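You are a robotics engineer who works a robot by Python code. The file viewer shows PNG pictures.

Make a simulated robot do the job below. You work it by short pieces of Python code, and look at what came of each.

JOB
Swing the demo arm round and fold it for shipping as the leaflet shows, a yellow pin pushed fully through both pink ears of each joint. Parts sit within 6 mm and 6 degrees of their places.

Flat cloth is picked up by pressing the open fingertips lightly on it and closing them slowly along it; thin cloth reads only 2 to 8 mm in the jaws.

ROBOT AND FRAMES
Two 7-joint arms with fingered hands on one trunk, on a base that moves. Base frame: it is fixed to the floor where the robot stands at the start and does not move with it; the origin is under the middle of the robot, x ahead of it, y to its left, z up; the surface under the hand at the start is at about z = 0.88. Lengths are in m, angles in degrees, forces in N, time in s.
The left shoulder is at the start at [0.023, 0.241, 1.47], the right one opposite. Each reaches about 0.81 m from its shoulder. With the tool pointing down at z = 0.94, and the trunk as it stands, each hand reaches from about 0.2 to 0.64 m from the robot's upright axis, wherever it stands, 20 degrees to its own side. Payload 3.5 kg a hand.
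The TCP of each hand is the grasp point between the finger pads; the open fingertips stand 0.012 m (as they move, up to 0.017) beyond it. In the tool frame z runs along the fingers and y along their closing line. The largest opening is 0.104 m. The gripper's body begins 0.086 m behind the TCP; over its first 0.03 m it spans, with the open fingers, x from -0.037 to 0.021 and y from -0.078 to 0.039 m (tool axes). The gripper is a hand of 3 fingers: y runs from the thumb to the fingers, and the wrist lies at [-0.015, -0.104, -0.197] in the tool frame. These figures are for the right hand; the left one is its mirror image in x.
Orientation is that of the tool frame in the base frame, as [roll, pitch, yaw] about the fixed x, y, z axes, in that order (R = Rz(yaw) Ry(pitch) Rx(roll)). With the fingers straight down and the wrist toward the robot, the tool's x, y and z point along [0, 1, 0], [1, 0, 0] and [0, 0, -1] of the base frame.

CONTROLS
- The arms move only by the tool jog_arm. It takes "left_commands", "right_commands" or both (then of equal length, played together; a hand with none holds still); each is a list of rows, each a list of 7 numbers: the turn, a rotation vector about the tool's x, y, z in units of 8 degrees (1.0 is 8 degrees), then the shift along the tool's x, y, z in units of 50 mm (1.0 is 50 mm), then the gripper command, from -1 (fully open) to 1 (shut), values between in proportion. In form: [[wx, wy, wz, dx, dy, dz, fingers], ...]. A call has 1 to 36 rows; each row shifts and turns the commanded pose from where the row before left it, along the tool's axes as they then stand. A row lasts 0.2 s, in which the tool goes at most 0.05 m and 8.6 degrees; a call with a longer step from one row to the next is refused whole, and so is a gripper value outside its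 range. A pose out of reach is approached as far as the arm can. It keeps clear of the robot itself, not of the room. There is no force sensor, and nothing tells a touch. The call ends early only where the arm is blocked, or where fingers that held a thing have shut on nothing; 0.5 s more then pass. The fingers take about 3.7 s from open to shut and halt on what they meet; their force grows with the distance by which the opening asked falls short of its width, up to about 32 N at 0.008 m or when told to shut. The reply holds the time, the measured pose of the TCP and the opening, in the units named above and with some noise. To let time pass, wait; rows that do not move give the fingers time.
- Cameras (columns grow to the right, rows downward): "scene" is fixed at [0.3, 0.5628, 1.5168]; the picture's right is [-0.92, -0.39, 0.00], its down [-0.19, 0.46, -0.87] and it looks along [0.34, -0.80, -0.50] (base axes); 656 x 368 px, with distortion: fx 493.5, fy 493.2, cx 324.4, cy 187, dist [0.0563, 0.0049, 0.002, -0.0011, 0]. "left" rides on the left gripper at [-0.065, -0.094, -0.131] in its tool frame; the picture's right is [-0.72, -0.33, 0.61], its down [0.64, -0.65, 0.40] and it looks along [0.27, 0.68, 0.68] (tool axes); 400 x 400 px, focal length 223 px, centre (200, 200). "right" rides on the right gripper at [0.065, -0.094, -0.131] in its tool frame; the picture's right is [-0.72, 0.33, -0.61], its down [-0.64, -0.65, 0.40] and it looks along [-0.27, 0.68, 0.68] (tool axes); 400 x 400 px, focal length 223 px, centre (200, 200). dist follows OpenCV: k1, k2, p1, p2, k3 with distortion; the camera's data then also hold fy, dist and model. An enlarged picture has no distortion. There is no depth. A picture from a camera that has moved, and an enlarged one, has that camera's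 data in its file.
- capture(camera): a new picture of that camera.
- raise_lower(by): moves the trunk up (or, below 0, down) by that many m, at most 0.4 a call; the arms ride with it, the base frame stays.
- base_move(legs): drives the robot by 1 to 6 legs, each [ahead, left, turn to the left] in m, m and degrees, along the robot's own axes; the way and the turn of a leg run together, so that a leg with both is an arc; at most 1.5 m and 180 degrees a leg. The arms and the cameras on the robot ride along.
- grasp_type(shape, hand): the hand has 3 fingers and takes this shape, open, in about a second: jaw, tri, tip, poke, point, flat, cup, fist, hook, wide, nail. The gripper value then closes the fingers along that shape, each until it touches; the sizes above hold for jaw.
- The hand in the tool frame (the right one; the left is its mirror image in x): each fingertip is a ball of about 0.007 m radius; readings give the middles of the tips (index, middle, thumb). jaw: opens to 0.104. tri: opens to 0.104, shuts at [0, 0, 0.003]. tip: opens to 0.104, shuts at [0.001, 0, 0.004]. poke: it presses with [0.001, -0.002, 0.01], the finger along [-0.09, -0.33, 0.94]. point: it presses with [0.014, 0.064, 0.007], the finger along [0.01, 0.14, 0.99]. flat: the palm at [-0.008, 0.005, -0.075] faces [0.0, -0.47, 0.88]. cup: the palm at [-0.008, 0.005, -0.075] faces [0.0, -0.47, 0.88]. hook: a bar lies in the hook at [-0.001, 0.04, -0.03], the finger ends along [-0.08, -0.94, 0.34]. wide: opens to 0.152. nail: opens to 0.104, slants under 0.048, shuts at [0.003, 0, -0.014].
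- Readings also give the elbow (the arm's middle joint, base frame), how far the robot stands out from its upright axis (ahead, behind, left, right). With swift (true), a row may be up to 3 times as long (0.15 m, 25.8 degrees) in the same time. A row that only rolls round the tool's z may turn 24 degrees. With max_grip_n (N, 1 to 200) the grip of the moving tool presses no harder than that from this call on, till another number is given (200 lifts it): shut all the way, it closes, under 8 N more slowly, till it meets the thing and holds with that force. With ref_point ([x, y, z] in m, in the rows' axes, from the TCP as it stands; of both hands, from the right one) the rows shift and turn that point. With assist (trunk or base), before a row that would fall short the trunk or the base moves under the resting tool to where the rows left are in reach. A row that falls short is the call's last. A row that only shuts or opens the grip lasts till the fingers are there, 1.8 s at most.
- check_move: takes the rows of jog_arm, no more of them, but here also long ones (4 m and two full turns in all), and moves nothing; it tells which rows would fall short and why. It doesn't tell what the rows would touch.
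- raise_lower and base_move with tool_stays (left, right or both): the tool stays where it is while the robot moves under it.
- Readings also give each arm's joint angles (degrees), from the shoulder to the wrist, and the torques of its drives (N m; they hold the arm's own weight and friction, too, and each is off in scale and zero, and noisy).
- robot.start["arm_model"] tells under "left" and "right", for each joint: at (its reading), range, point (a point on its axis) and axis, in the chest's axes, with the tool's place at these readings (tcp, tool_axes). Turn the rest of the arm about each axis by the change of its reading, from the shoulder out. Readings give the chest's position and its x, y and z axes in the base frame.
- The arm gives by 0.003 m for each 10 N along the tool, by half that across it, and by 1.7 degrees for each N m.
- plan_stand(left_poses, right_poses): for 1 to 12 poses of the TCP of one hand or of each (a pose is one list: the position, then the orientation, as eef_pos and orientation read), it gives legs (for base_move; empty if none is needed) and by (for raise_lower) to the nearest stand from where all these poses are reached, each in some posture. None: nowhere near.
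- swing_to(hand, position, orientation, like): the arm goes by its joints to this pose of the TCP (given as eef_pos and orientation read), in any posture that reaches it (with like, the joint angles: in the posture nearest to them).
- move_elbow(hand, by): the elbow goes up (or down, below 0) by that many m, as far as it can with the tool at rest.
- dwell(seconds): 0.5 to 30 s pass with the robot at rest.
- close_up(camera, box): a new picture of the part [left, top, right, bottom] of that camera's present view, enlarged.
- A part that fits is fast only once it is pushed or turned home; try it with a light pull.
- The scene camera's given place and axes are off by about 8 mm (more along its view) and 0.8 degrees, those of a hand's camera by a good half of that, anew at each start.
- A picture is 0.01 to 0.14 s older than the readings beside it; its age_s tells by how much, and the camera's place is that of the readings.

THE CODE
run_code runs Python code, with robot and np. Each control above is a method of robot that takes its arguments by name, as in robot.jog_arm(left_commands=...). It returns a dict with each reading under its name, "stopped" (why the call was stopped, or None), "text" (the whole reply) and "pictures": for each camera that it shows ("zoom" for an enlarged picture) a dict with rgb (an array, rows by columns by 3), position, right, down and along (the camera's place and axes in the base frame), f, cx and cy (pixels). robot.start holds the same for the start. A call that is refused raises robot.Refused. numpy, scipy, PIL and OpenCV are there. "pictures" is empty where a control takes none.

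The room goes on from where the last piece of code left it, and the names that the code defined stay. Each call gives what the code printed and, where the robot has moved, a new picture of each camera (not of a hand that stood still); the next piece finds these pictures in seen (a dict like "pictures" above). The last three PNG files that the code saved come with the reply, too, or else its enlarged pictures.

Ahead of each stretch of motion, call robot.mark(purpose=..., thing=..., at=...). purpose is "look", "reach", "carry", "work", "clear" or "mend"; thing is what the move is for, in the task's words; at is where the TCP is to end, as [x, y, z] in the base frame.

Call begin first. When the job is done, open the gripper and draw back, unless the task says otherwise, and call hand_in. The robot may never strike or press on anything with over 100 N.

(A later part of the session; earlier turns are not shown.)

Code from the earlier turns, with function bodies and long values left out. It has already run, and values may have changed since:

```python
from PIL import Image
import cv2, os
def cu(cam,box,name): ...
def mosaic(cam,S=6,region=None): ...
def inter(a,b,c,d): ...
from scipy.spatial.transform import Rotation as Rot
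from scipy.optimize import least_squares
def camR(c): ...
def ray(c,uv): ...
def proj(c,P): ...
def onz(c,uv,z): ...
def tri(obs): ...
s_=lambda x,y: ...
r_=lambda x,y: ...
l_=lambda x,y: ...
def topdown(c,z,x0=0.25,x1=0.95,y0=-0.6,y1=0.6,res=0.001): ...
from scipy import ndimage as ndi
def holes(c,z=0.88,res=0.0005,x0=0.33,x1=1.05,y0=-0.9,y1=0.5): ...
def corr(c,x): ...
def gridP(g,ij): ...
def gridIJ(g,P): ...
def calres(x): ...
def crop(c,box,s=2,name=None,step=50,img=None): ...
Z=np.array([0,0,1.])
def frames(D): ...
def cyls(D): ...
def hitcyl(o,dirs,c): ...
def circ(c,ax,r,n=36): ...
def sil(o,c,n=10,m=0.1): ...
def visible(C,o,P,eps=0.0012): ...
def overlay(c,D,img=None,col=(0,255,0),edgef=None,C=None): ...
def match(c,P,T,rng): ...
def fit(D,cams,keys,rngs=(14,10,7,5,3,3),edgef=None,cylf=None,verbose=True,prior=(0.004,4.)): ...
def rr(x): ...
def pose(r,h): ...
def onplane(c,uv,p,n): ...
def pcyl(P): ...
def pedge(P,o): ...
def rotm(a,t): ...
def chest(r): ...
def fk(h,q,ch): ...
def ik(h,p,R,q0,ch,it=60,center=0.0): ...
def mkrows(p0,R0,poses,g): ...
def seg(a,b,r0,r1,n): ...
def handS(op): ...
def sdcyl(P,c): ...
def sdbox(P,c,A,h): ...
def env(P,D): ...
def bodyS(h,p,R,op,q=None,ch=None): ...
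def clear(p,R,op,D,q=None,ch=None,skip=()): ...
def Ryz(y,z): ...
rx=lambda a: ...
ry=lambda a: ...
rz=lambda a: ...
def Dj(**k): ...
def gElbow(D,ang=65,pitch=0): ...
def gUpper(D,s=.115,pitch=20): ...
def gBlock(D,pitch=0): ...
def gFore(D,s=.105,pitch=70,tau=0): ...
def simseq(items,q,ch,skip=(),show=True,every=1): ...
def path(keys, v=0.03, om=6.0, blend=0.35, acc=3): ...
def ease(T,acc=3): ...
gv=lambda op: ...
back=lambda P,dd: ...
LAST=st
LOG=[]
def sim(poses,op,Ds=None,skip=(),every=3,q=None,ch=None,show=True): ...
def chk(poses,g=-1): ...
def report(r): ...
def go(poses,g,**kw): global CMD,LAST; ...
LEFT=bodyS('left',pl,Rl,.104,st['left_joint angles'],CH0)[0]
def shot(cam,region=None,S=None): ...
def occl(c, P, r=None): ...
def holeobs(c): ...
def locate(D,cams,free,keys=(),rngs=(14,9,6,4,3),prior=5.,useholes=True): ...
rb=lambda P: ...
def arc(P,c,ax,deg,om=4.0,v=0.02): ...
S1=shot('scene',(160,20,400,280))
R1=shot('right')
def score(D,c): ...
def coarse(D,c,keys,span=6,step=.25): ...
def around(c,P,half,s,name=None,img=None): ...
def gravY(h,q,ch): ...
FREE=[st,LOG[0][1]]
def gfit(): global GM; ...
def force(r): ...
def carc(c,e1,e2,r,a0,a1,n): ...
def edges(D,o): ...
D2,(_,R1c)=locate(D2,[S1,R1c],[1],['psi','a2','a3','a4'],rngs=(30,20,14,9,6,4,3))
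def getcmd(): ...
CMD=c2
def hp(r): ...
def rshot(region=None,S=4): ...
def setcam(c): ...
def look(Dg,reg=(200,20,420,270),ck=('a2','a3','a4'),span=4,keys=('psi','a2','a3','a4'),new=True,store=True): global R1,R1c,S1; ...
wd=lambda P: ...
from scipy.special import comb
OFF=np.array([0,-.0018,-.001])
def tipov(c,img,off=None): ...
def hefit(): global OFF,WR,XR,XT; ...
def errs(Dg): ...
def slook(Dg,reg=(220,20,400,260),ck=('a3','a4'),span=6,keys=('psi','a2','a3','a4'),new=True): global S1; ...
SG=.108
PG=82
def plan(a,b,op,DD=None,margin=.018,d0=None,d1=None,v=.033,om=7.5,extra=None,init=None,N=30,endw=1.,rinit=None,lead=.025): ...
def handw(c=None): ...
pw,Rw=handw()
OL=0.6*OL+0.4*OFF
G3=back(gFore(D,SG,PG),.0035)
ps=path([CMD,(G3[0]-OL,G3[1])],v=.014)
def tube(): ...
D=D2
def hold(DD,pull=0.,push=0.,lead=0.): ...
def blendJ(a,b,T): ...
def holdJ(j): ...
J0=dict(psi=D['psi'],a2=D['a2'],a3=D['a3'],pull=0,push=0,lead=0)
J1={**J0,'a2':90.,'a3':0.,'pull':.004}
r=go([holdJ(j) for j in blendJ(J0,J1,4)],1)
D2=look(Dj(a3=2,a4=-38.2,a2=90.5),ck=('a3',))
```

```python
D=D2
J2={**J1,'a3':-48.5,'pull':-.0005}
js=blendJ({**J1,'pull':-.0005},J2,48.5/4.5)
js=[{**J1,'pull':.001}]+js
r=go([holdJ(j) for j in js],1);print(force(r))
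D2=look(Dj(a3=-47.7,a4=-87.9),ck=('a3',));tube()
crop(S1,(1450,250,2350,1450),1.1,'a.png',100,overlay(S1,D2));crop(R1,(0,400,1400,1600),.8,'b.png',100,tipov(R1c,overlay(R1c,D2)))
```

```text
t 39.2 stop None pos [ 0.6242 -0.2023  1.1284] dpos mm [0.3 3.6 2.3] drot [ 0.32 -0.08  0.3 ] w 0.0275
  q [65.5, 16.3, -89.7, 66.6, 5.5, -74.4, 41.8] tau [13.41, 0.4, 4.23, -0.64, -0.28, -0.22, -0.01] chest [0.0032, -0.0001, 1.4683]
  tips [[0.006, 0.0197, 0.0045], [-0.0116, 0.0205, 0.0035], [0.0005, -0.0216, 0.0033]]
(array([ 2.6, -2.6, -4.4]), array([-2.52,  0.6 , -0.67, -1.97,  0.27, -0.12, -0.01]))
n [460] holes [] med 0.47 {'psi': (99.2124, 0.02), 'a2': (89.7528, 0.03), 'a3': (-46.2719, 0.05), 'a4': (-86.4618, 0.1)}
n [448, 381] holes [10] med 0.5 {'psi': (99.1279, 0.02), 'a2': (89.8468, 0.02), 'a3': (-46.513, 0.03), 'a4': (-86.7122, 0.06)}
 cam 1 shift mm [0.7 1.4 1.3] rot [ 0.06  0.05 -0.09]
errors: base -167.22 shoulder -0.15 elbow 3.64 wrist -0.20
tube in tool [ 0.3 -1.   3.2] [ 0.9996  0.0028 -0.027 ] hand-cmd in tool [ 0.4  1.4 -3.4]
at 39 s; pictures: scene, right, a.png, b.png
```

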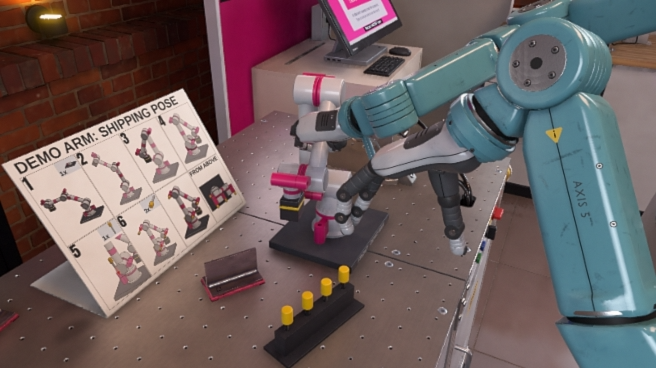

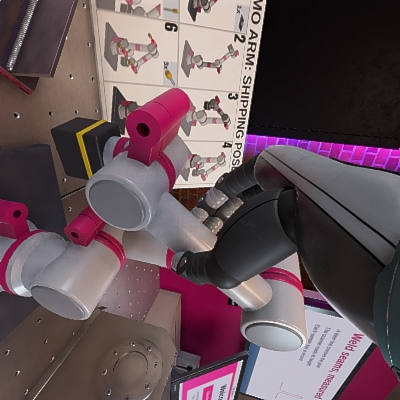

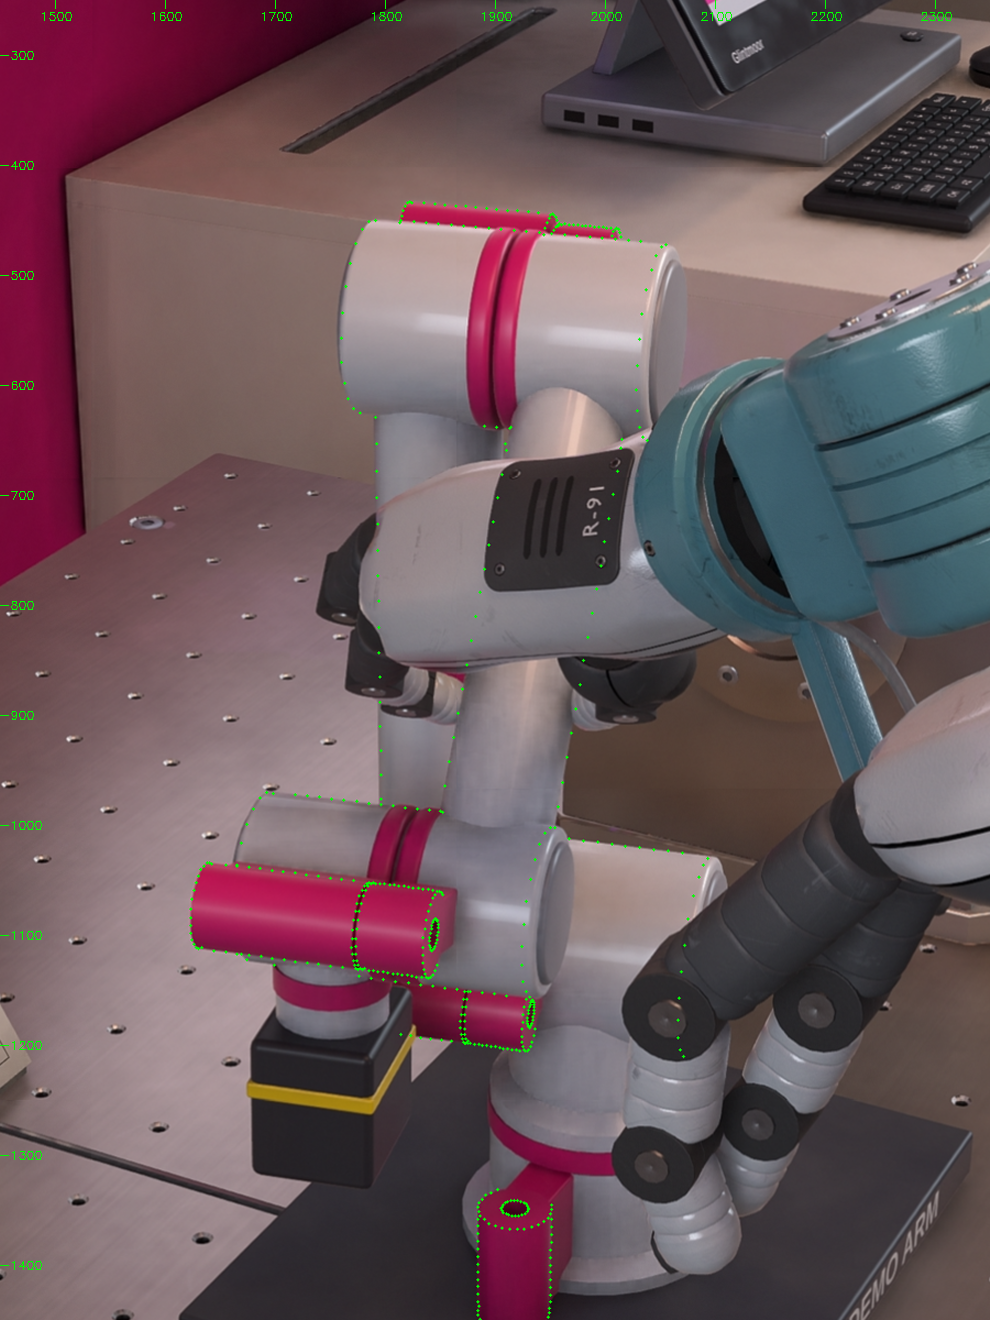

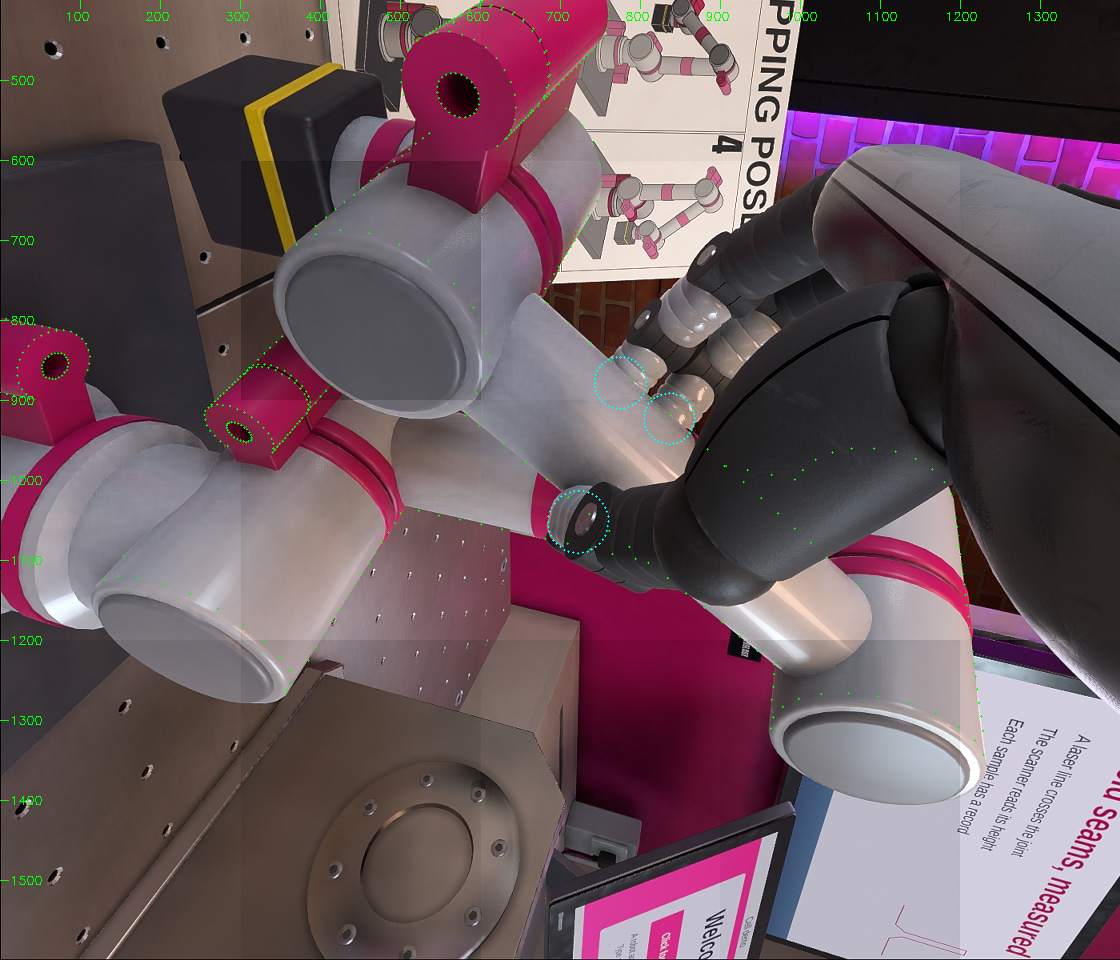

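```python
D=D2
J3={**J2,'a3':-50.3,'push':np.radians(3.55-1.8)*SG}
r=go([holdJ(j) for j in blendJ(J2,J3,1.4)],1);print(force(r))
D2=look(Dj(a3=-50,a4=-90.2),ck=('a3',),span=2);tube()
around(S1,cyls(D2)['eS'][1],130,5,'a.png')
```

```text
t 40.2 stop None pos [ 0.6261 -0.2075  1.124 ] dpos mm [1.4 3.4 2.3] drot [-0.01  0.06  0.18] w 0.0277
  q [65.7, 15.5, -91.9, 64.8, 5.2, -74.2, 42.3] tau [12.97, 1.31, 4.14, -1.21, -0.18, -0.75, -0.02] chest [0.002, 0.0001, 1.4712]
  tips [[0.006, 0.0197, 0.0045], [-0.0116, 0.0205, 0.0035], [0.0012, -0.0222, 0.0022]]
(array([ 0.7, -4.1, -3.8]), array([-2.99,  1.56, -0.66, -2.39,  0.37, -0.63, -0.02]))
n [445] holes [] med 0.48 {'psi': (99.2244, 0.02), 'a2': (89.7425, 0.03), 'a3': (-49.8747, 0.05), 'a4': (-90.0808, 0.1)}
n [438, 366] holes [9] med 0.5 {'psi': (99.1424, 0.02), 'a2': (89.8312, 0.02), 'a3': (-50.0891, 0.03), 'a4': (-90.3373, 0.06)}
 cam 1 shift mm [ 2.3  0.5 -0.6] rot [ 0.    0.01 -0.22]
errors: base -167.21 shoulder -0.17 elbow 0.08 wrist -0.25
tube in tool [ 0.5 -0.7  3.3] [ 1.     0.001 -0.001] hand-cmd in tool [ 0.3  1.1 -3.4]
at 40 s; pictures: scene, right, a.png
```

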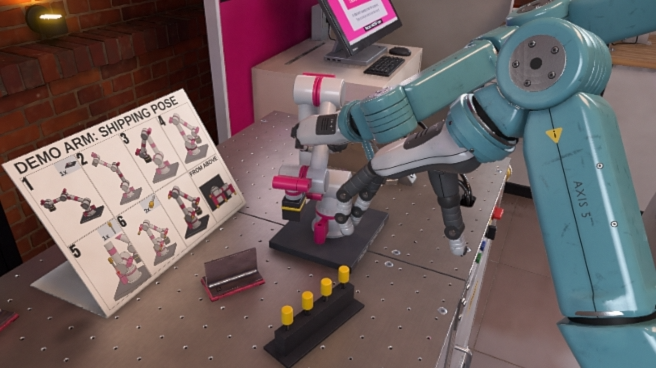

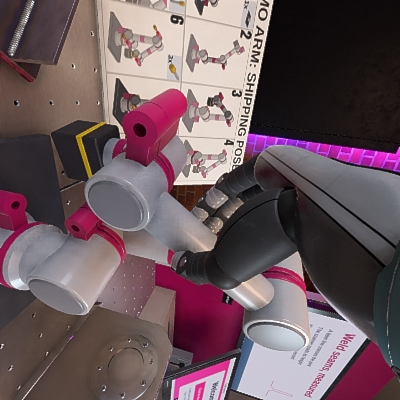

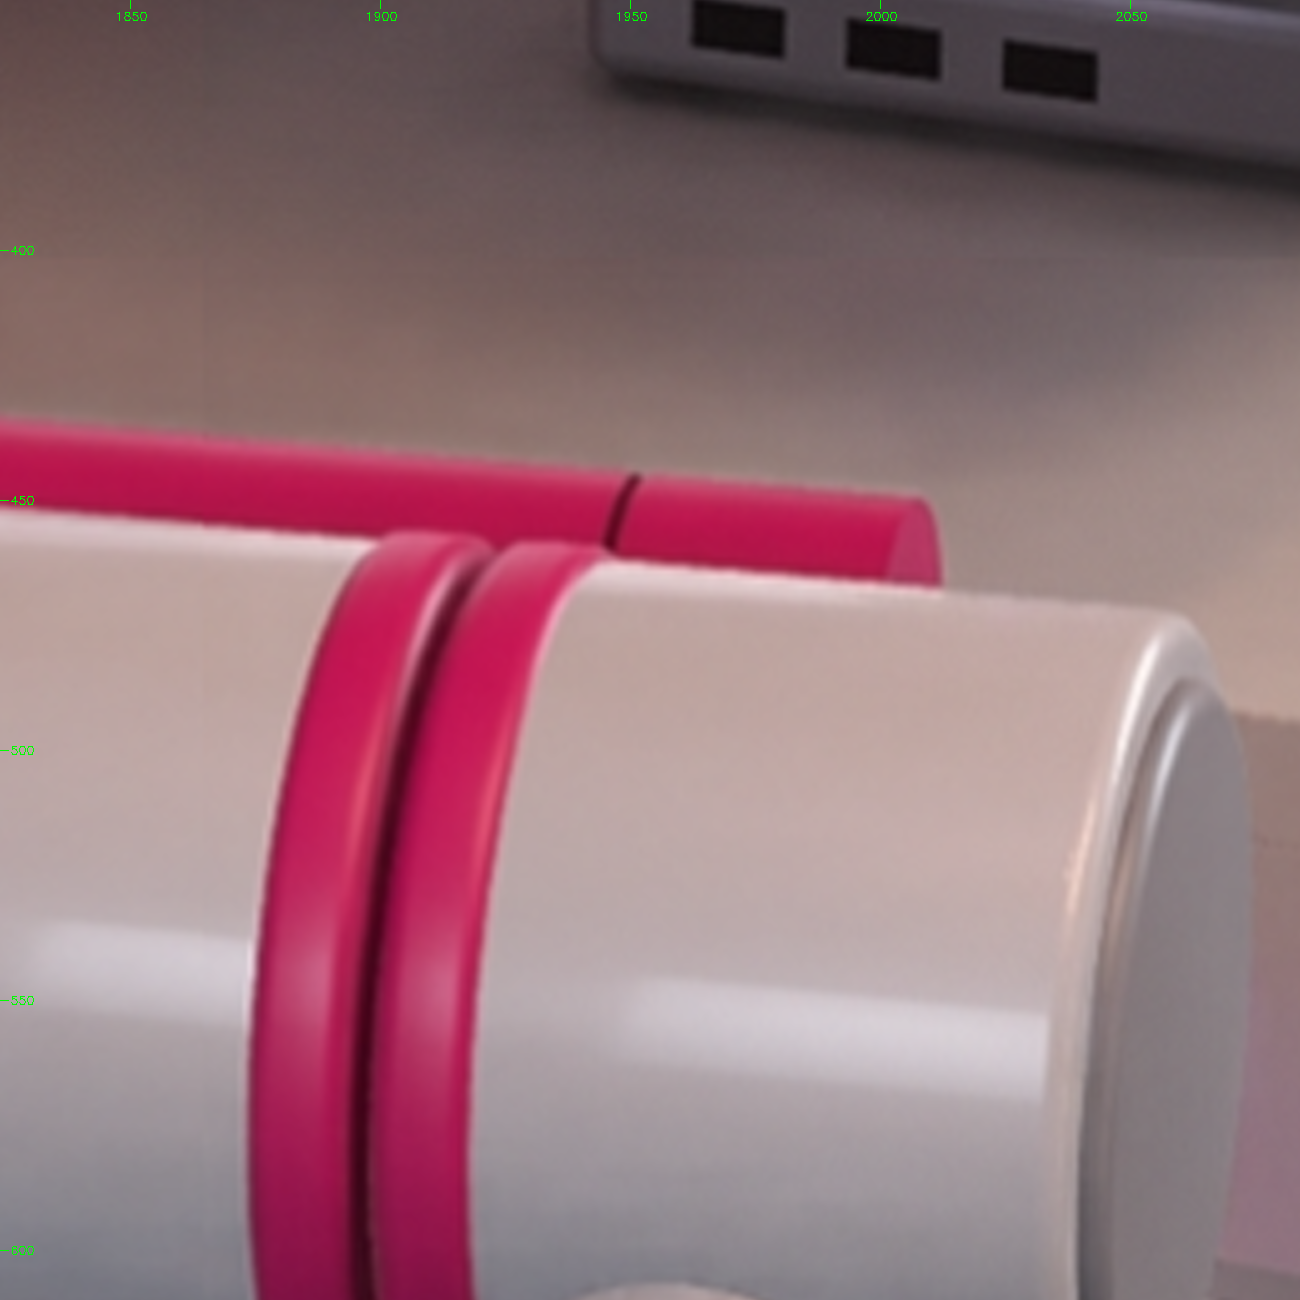

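```python
D=D2
J4={**J3,'a3':-50.1,'a2':89.85,'push':-.0005,'pull':-.0005,'lead':.003}
J5={**J4,'psi':130.}
js=[J4]+blendJ(J4,J5,31/5)
robot.mark(purpose='work',thing='demo arm (swing round)',at=holdJ({**J4,'psi':190})[0].tolist())
r=go([holdJ(j) for j in js],1);print(force(r))
D2=look(Dj(psi=129),ck=('psi',),span=8,keys=('psi','a2','a3','a4'));tube()
crop(S1,(1450,250,2450,1550),1.1,'a.png',100,overlay(S1,D2));crop(R1,(0,400,1400,1600),.8,'b.png',100,tipov(R1c,overlay(R1c,D2)))
```

```text
t 42.5 stop None pos [ 0.5866 -0.2179  1.1254] dpos mm [1.8 3.  1. ] drot [ 0.09 -0.26  0.31] w 0.0274
  q [66.8, 39.7, -98.7, 93.7, -3.7, -51.6, 38.3] tau [11.5, 2.55, 5.41, 0.73, -0.14, -0.54, 0.05] chest [0.0054, 0.001, 1.471]
  tips [[0.0065, 0.0192, 0.0041], [-0.0119, 0.0212, 0.0035], [0.0006, -0.0205, 0.0024]]
(array([-1.3, -1.9, -1.1]), array([-2.06,  0.84, -0.27, -0.63,  0.31, -0.46,  0.05]))
n [369] holes [] med 0.5 {'psi': (129.7985, 0.03), 'a2': (89.7527, 0.04), 'a3': (-49.7596, 0.13), 'a4': (-90.7238, 0.2)}
n [350, 391] holes [17] med 0.48 {'psi': (129.9148, 0.02), 'a2': (89.6752, 0.03), 'a3': (-50.3141, 0.03), 'a4': (-90.5804, 0.06)}
 cam 1 shift mm [-1.2  0.1 -2. ] rot [-0.14  0.01 -0.11]
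errors: base -136.43 shoulder -0.32 elbow 0.01 wrist -0.27
tube in tool [ 0.5 -0.   3.9] [ 1.     -0.0025  0.0013] hand-cmd in tool [0.4 2.7 0.8]
at 42 s; pictures: scene, right, a.png, b.png
```

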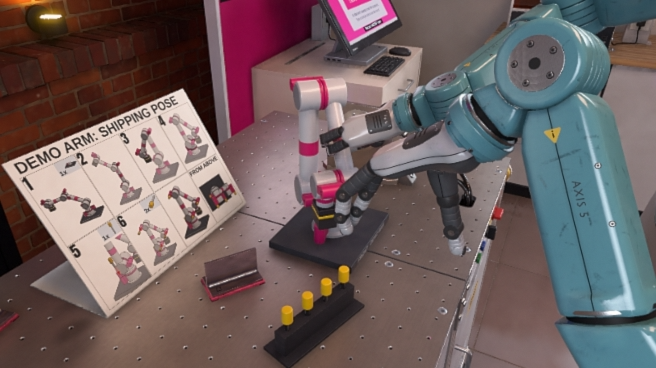

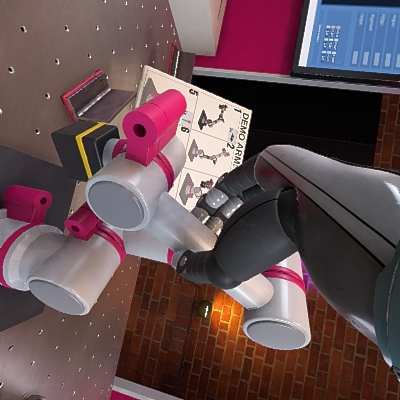

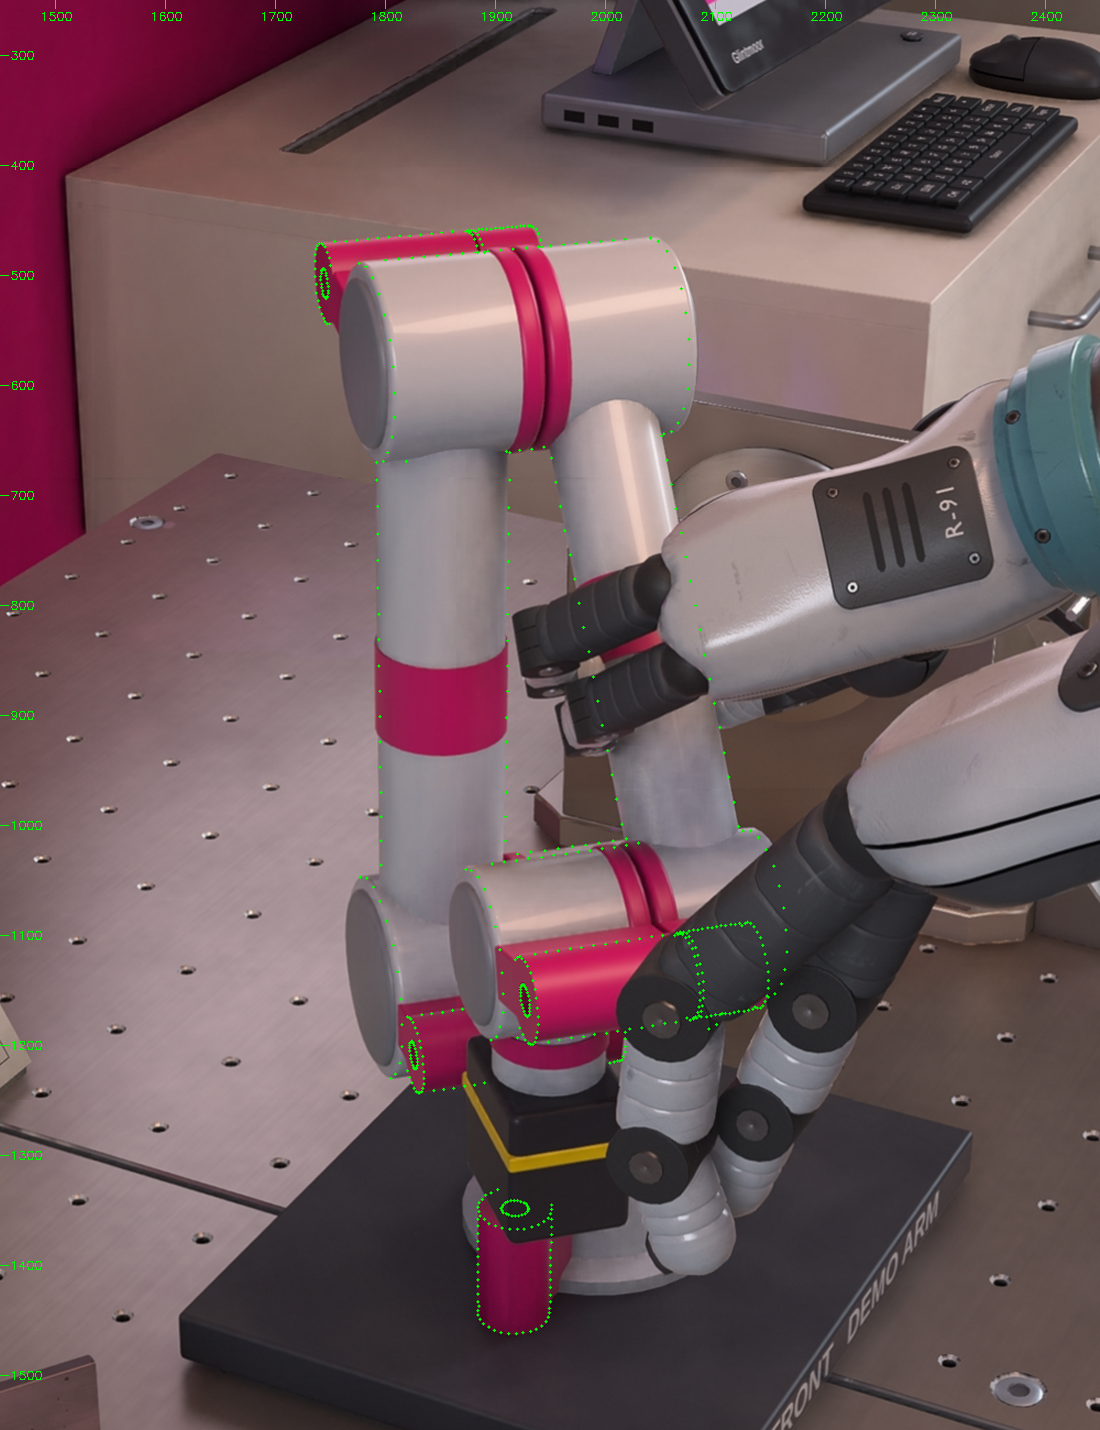

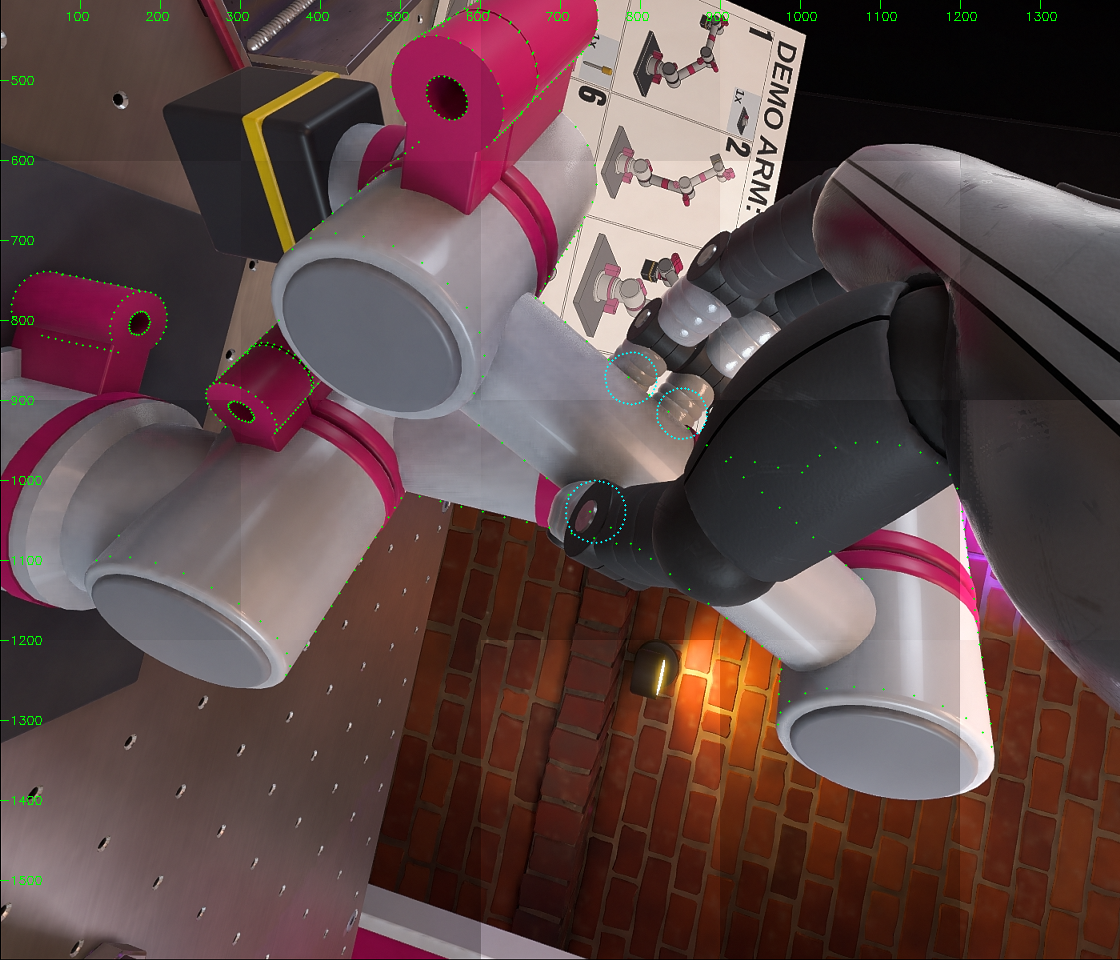

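```python
D=D2
J6={**J5,'psi':192.,'pull':-.001}
js=blendJ(J5,J6,62/5.5);ps=[holdJ(j) for j in js]
sim([wd(P) for P in ps],.03,[Dj(psi=j['psi']) for j in js],('F',),every=5);chk(ps,1)
r=go(ps,1);print(force(r))
D2=look(Dj(psi=192),ck=('psi',),span=6,keys=('psi','a2','a3','a4'),reg=(250,50,440,260));tube()
crop(S1,(1600,350,2500,1550),1.2,'a.png',100,overlay(S1,D2));crop(R1,(0,400,1400,1600),.8,'b.png',100,tipov(R1c,overlay(R1c,D2)))
```

```text
0 [ 0.584 -0.224  1.124] [ 67.  41. -99.  95.  -4. -50.  38.] err 0.0 reach 0.436 (0.0253, 'W', 'idx')
5 [ 0.564 -0.247  1.124] [  67.   55. -100.   95.  -15.  -16.   36.] err 0.0 reach 0.434 (0.0256, 'W', 'idx')
10 [ 0.555 -0.28   1.124] [ 59.  57. -85.  75. -23.  32.  26.] err 0.0 reach 0.495 (0.0259, 'W', 'idx')
13 [ 0.556 -0.292  1.124] [ 60.  53. -84.  62. -23.  49.  21.] err 0.0 reach 0.526 (0.026, 'W', 'idx')
rows 14 worst (0.0253, 'W', 'idx') ikerr 0.0
every row is in reach
t 45.5 stop None pos [ 0.5544 -0.2847  1.1244] dpos mm [-0.6  4.7 -0.4] drot [0.27 0.26 0.38] w 0.0279
  q [62.9, 52.6, -88.2, 62.8, -20.1, 47.7, 19.7] tau [13.64, 6.64, 6.31, -3.07, 0.37, -0.7, -0.06] chest [0.0039, 0.0011, 1.4705]
  tips [[0.0065, 0.0192, 0.0041], [-0.0119, 0.0212, 0.0035], [0.0006, -0.0205, 0.0024]]
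(array([ 1.3, -5.6,  1.6]), array([ 0.75,  2.34,  1.04, -3.55, -0.05, -0.81, -0.06]))
n [427] holes [] med 0.51 {'psi': (190.4155, 0.07), 'a2': (89.464, 0.02), 'a3': (-50.3563, 0.06), 'a4': (-90.2209, 0.22)}
n [416, 344] holes [22] med 0.5 {'psi': (190.5528, 0.04), 'a2': (89.5049, 0.01), 'a3': (-50.34, 0.03), 'a4': (-90.7393, 0.07)}
 cam 1 shift mm [-2.2  0.  -1.2] rot [-0.15 -0.02 -0.01]
errors: base -75.80 shoulder -0.50 elbow 0.16 wrist -0.40
tube in tool [0.8 0.2 3.9] [0.9999 0.0147 0.0084] hand-cmd in tool [1.  4.1 0.5]
at 46 s; pictures: scene, right, a.png, b.png
```

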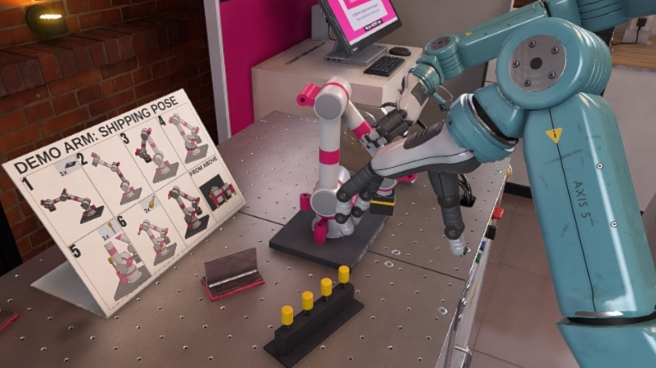

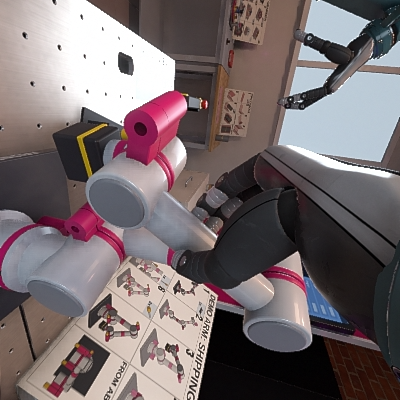

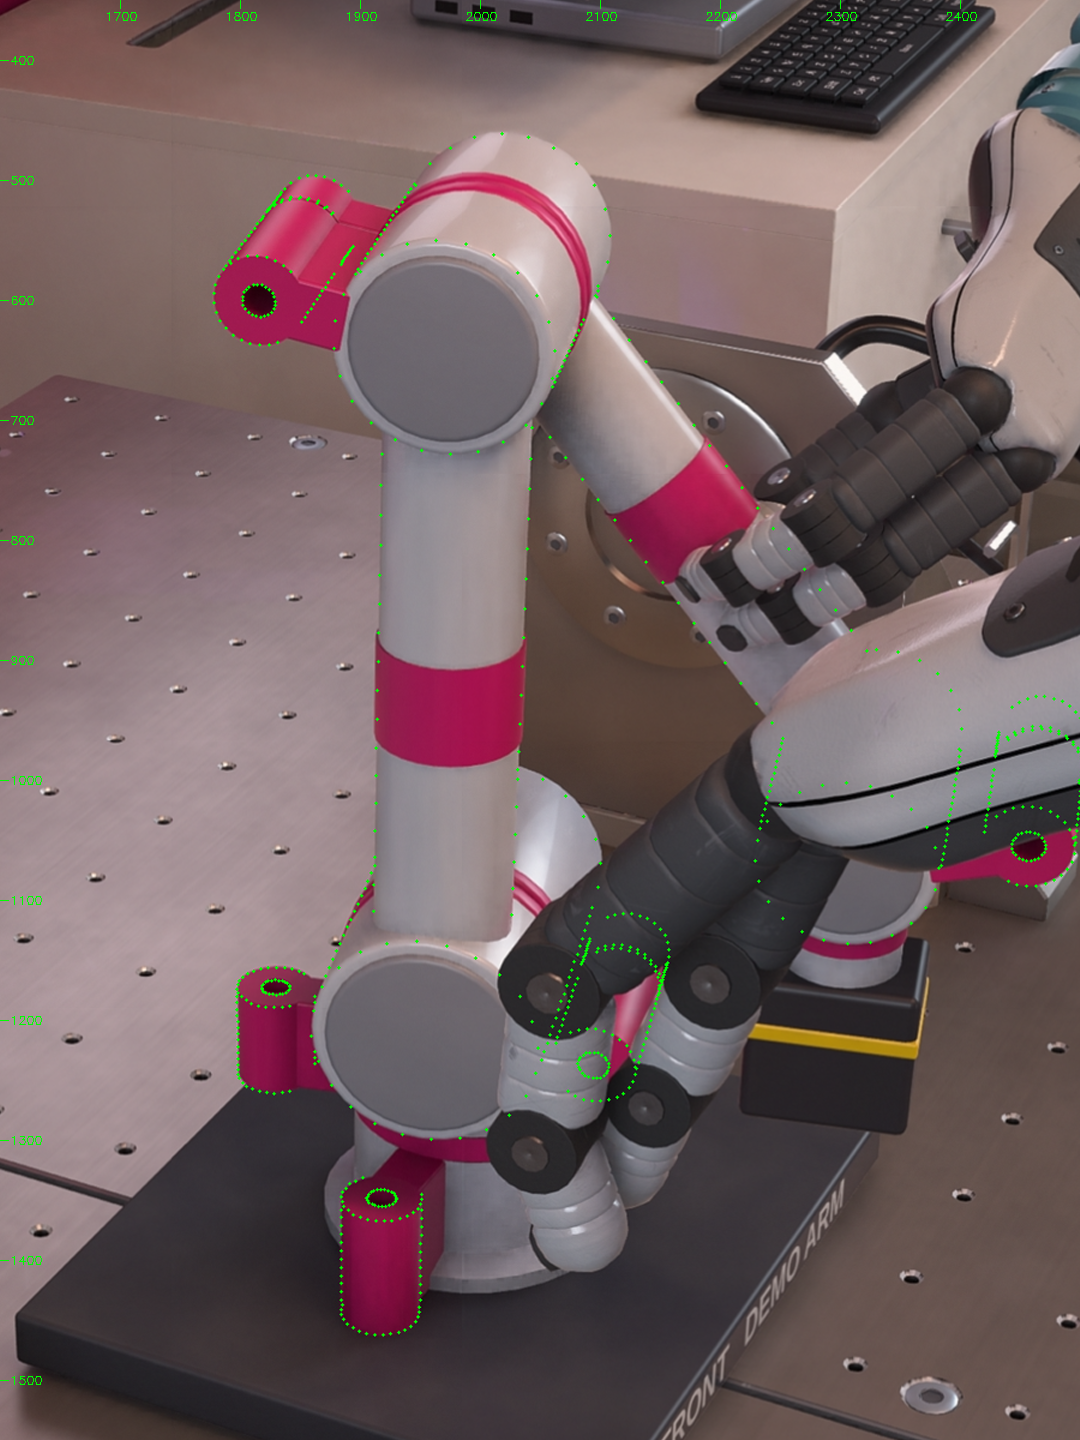

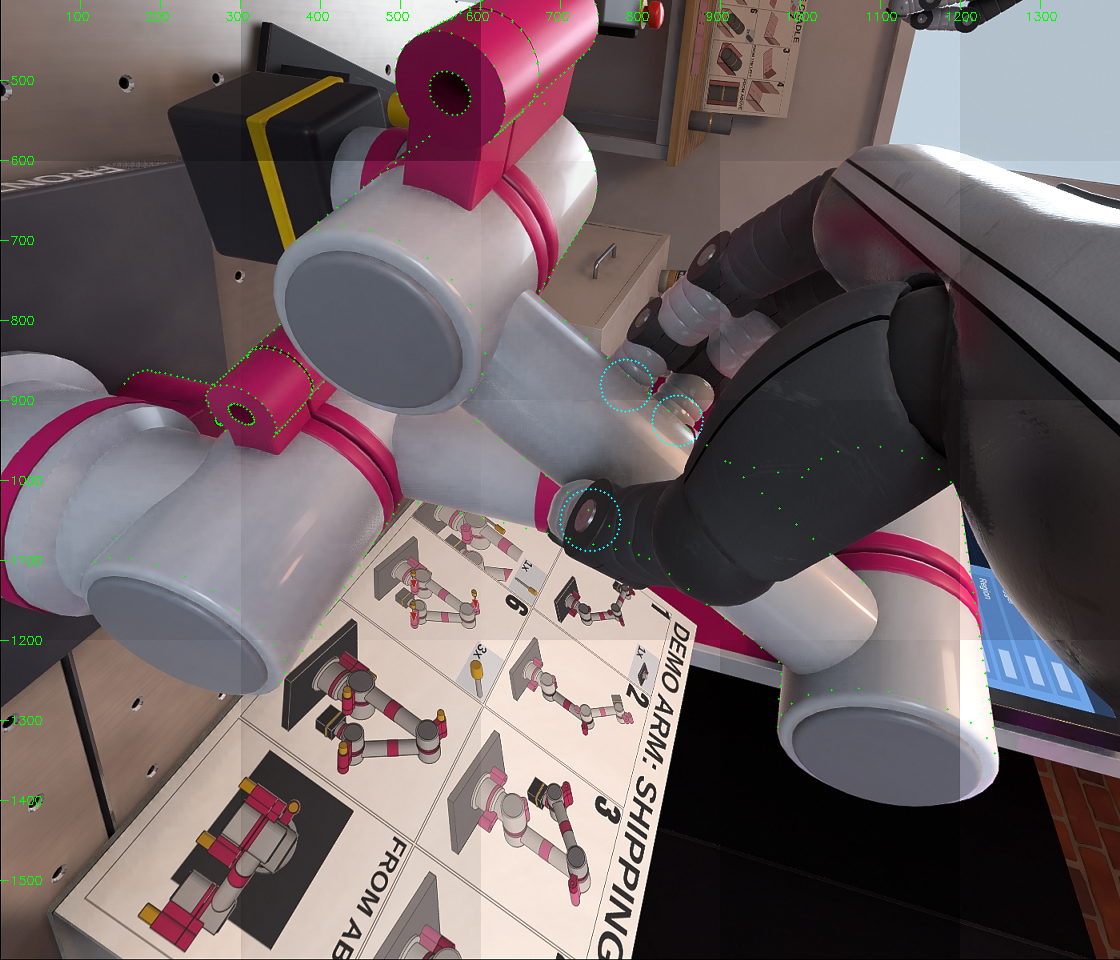

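```python
def zoomat(c,P,cam):
    W_,H_=(656,368) if cam=='scene' else (400,400);S_=c['rgb'].shape[1]/W_;uv=proj(c,P)/S_
    bw,bh=W_/6,H_/6;x=float(np.clip(uv[0]-bw/2,0,W_-bw));y=float(np.clip(uv[1]-bh/2,0,H_-bh))
    t=robot.close_up(camera=cam,box=[x,y,x+bw,y+bh])['pictures']['zoom']
    return dict(rgb=t['rgb'],f=t['f'],cx=t['cx'],cy=t['cy'],**{k:c[k] for k in('position','right','down','along')})
def step(c,D,j,cam=None):
    C=cyls(D);u,w,d,B,S,E,W=frames(D)
    if j=='b': a=C['bF'][0];ax=Z;cen=B;Ls=(-.016,-.004,.004,.016);sgn=1;hax=Z
    else: a=C[j+'L'][0]+w*.0005;ax=w;cen={'s':S,'e':E,'w':W}[j];Ls=(-.016,-.004,.004,.016);sgn=1 if j=='e' else -1;hax=-w
    if cam: c=zoomat(c,a,cam)
    n=np.cross(ax,a-c['position']);n/=np.linalg.norm(n)
    t=np.arange(-.02,.0201,.0001);s=np.arange(-.016,.016,.00002)
    uv=proj(c,a+t[None,:,None]*ax+s[:,None,None]*n).astype(np.float32);im=cv2.remap(c['rgb'].astype(np.float32),uv[...,0],uv[...,1],cv2.INTER_CUBIC)
    A=im[:,(t>Ls[0])&(t<Ls[1])].mean(1);Bq=im[:,(t>Ls[2])&(t<Ls[3])].mean(1)
    sens=np.cross(hax,a-cen)@n*np.pi/180*sgn;out=[]
    for side in(-1,1):
        m=np.abs(s-side*.0115)<.0012;e=[]
        for pr in(A,Bq):
            g=np.linalg.norm(ndi.gaussian_filter1d(pr,4,axis=0,order=1),axis=1)*m;g=np.clip(g-.5*g.max(),0,None);e.append((g*s).sum()/(g.sum()+1e-9))
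        out.append(round(float((e[1]-e[0])/sens),2))
    print(j,'sens mm/deg %.2f'%(sens*1000),'angle by two outlines',out)
    return cv2.resize(np.clip(im,0,255).astype(np.uint8),(400,800))
Image.fromarray(np.hstack([step(R1c,D2,'s','right'),step(R1c,D2,'w','right'),step(S1,D2,'e','scene')])).save('a.png')
z1=zoomat(R1c,cyls(D2)['sS'][1],'right');z2=zoomat(R1c,cyls(D2)['wS'][1],'right')
Image.fromarray(np.hstack([z1['rgb'],z2['rgb']])).resize((1600,800),Image.BICUBIC).save('b.png')
```

```text
s sens mm/deg -0.59 angle by two outlines [-0.43, -0.37]
w sens mm/deg -0.63 angle by two outlines [-0.35, -0.43]
e sens mm/deg -0.32 angle by two outlines [-0.87, 0.02]
at 46 s; pictures: a.png, b.png
```

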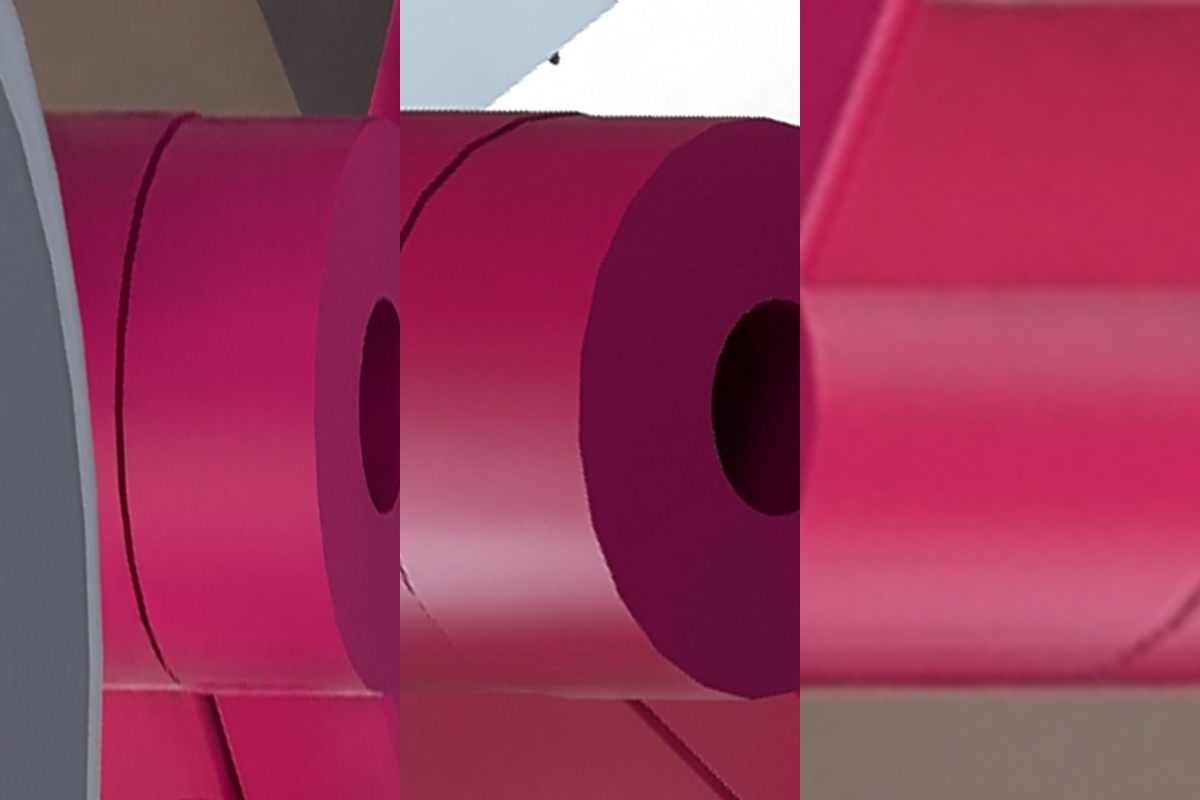

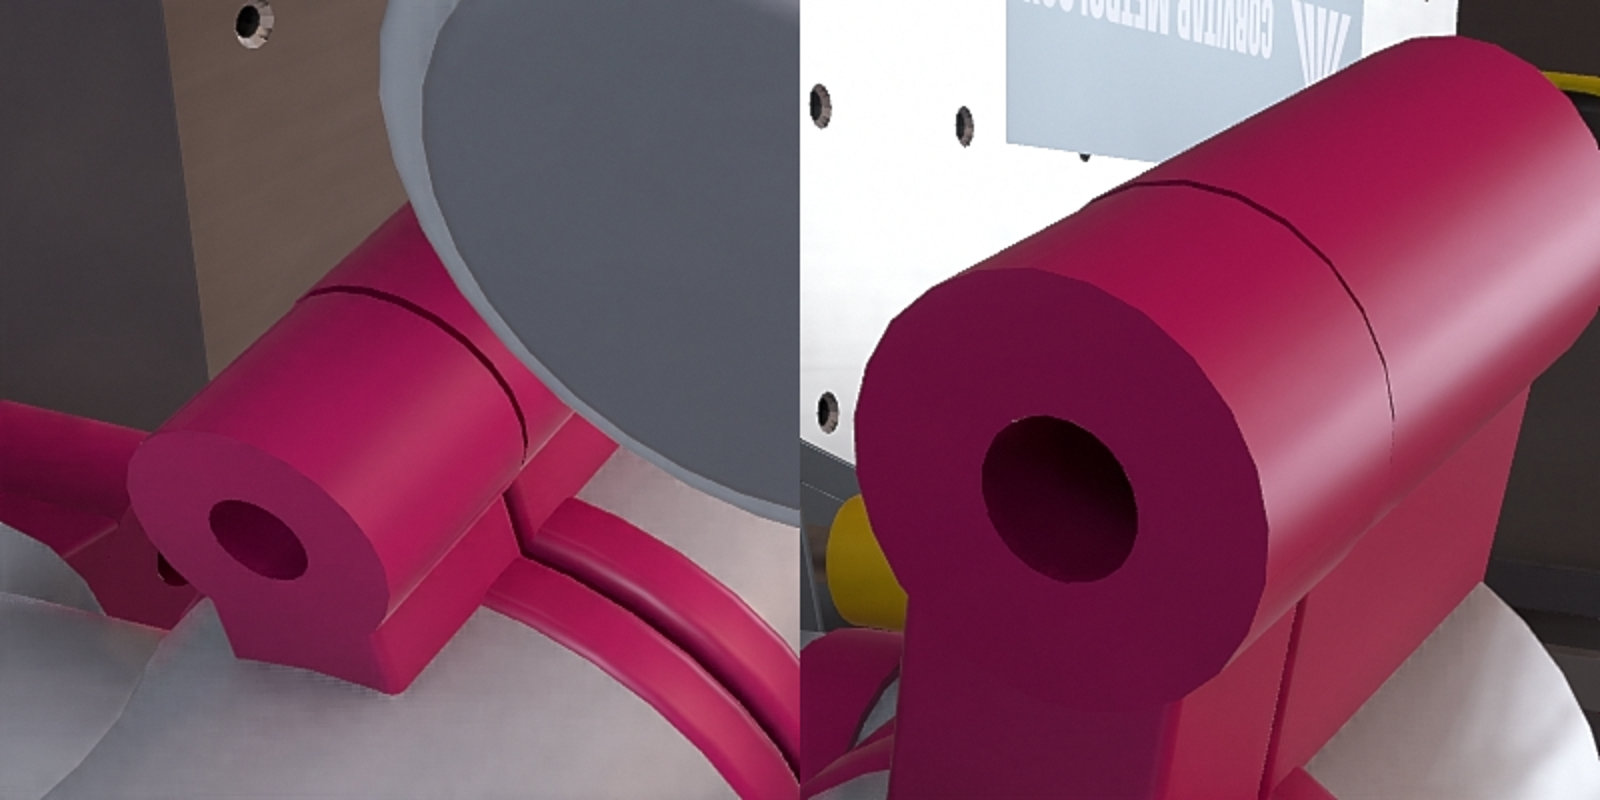

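```python
D=D2;print(gfit().round(1),GM)
for c,r in LOG:print(r['time_s'],force(r)[0])
J7={**J6,'psi':190.6,'lead':0.,'pull':-.008}
robot.mark(purpose='work',thing='demo arm shoulder (line up its ears)',at=holdJ(J7)[0].tolist())
r=go([holdJ(j) for j in blendJ(J6,J7,1.6)],1);print(force(r))
D2=look(D,ck=(),keys=('psi','a2','a3','a4'),reg=(250,50,440,260));tube()
Image.fromarray(np.hstack([step(R1c,D2,'s','right'),step(R1c,D2,'w','right'),step(S1,D2,'e','scene')])).save('a.png')
```

```text
[[-0.   1.  -0.6  0.8  0.  -0.2  0. ]
 [-0.4  0.3 -0.5  1.3  0.1 -0.2 -0. ]
 [-0.5  0.3 -0.3  1.5 -0.   0.2 -0. ]
 [ 0.1  0.7 -0.4  1.1 -0.   0.1 -0. ]
 [-0.1  1.1 -0.7  1.3 -0.  -0.3  0. ]] [5.5394 0.     0.0961 0.9996 0.7317]
3.1 [ 6.1  0.8 -2.5]
6.1 [ 6.4  3.2 -0.9]
8.4 [9.3 1.  8.7]
11.7 [ 4.5 -4.4  3.5]
15.0 [ 3.7 -1.4 -3.8]
16.7 [ 8.4  1.1 -2.4]
20.2 [ 1.7 -0.8  0.1]
23.0 [ 1.  -2.6  0. ]
25.6 [ 1.4 -2.6  1.5]
26.9 [ 0.8 -3.   0.8]
28.3 [ 0.4 -0.7 -0.1]
31.6 [ 2.2  0.5 -0.4]
34.3 [ 0.2  1.1 -0.8]
36.0 [ 1.   5.5 -4.3]
39.2 [ 2.6 -2.6 -4.6]
40.2 [ 0.7 -4.1 -4. ]
42.5 [-1.3 -1.9 -1.2]
45.5 [ 1.3 -5.7  1.4]
t 46.5 stop None pos [ 0.5555 -0.2834  1.126 ] dpos mm [-3.2  0.5 -4.2] drot [-0.27  0.36  0.37] w 0.0282
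  q [63.2, 53.1, -88.6, 64.7, -20.5, 45.3, 21.1] tau [18.38, 2.59, 9.92, 0.01, 1.66, -0.73, -0.17] chest [0.0023, -0.0001, 1.4713]
  tips [[0.0061, 0.0205, 0.0038], [-0.0106, 0.0194, 0.0037], [0.0016, -0.0216, 0.0021]]
(array([6.4, 1.2, 6.4]), array([ 5.55, -1.56,  4.48, -0.53,  1.2 , -0.84, -0.17]))
n [421, 339] holes [18] med 0.5 {'psi': (190.8433, 0.04), 'a2': (89.5105, 0.01), 'a3': (-50.3652, 0.03), 'a4': (-90.7562, 0.07)}
 cam 1 shift mm [-0.4 -0.7 -1.9] rot [-0.2  -0.2   0.02]
errors: base -75.51 shoulder -0.49 elbow 0.12 wrist -0.39
tube in tool [ 2.2 -0.6  3.6] [1.     0.0015 0.0087] hand-cmd in tool [ 6.8 -0.1 -0.1]
s sens mm/deg -0.59 angle by two outlines [-0.45, -0.35]
w sens mm/deg -0.63 angle by two outlines [-0.34, -0.38]
e sens mm/deg -0.31 angle by two outlines [-1.25, -0.03]
at 47 s; pictures: scene, a.png
```

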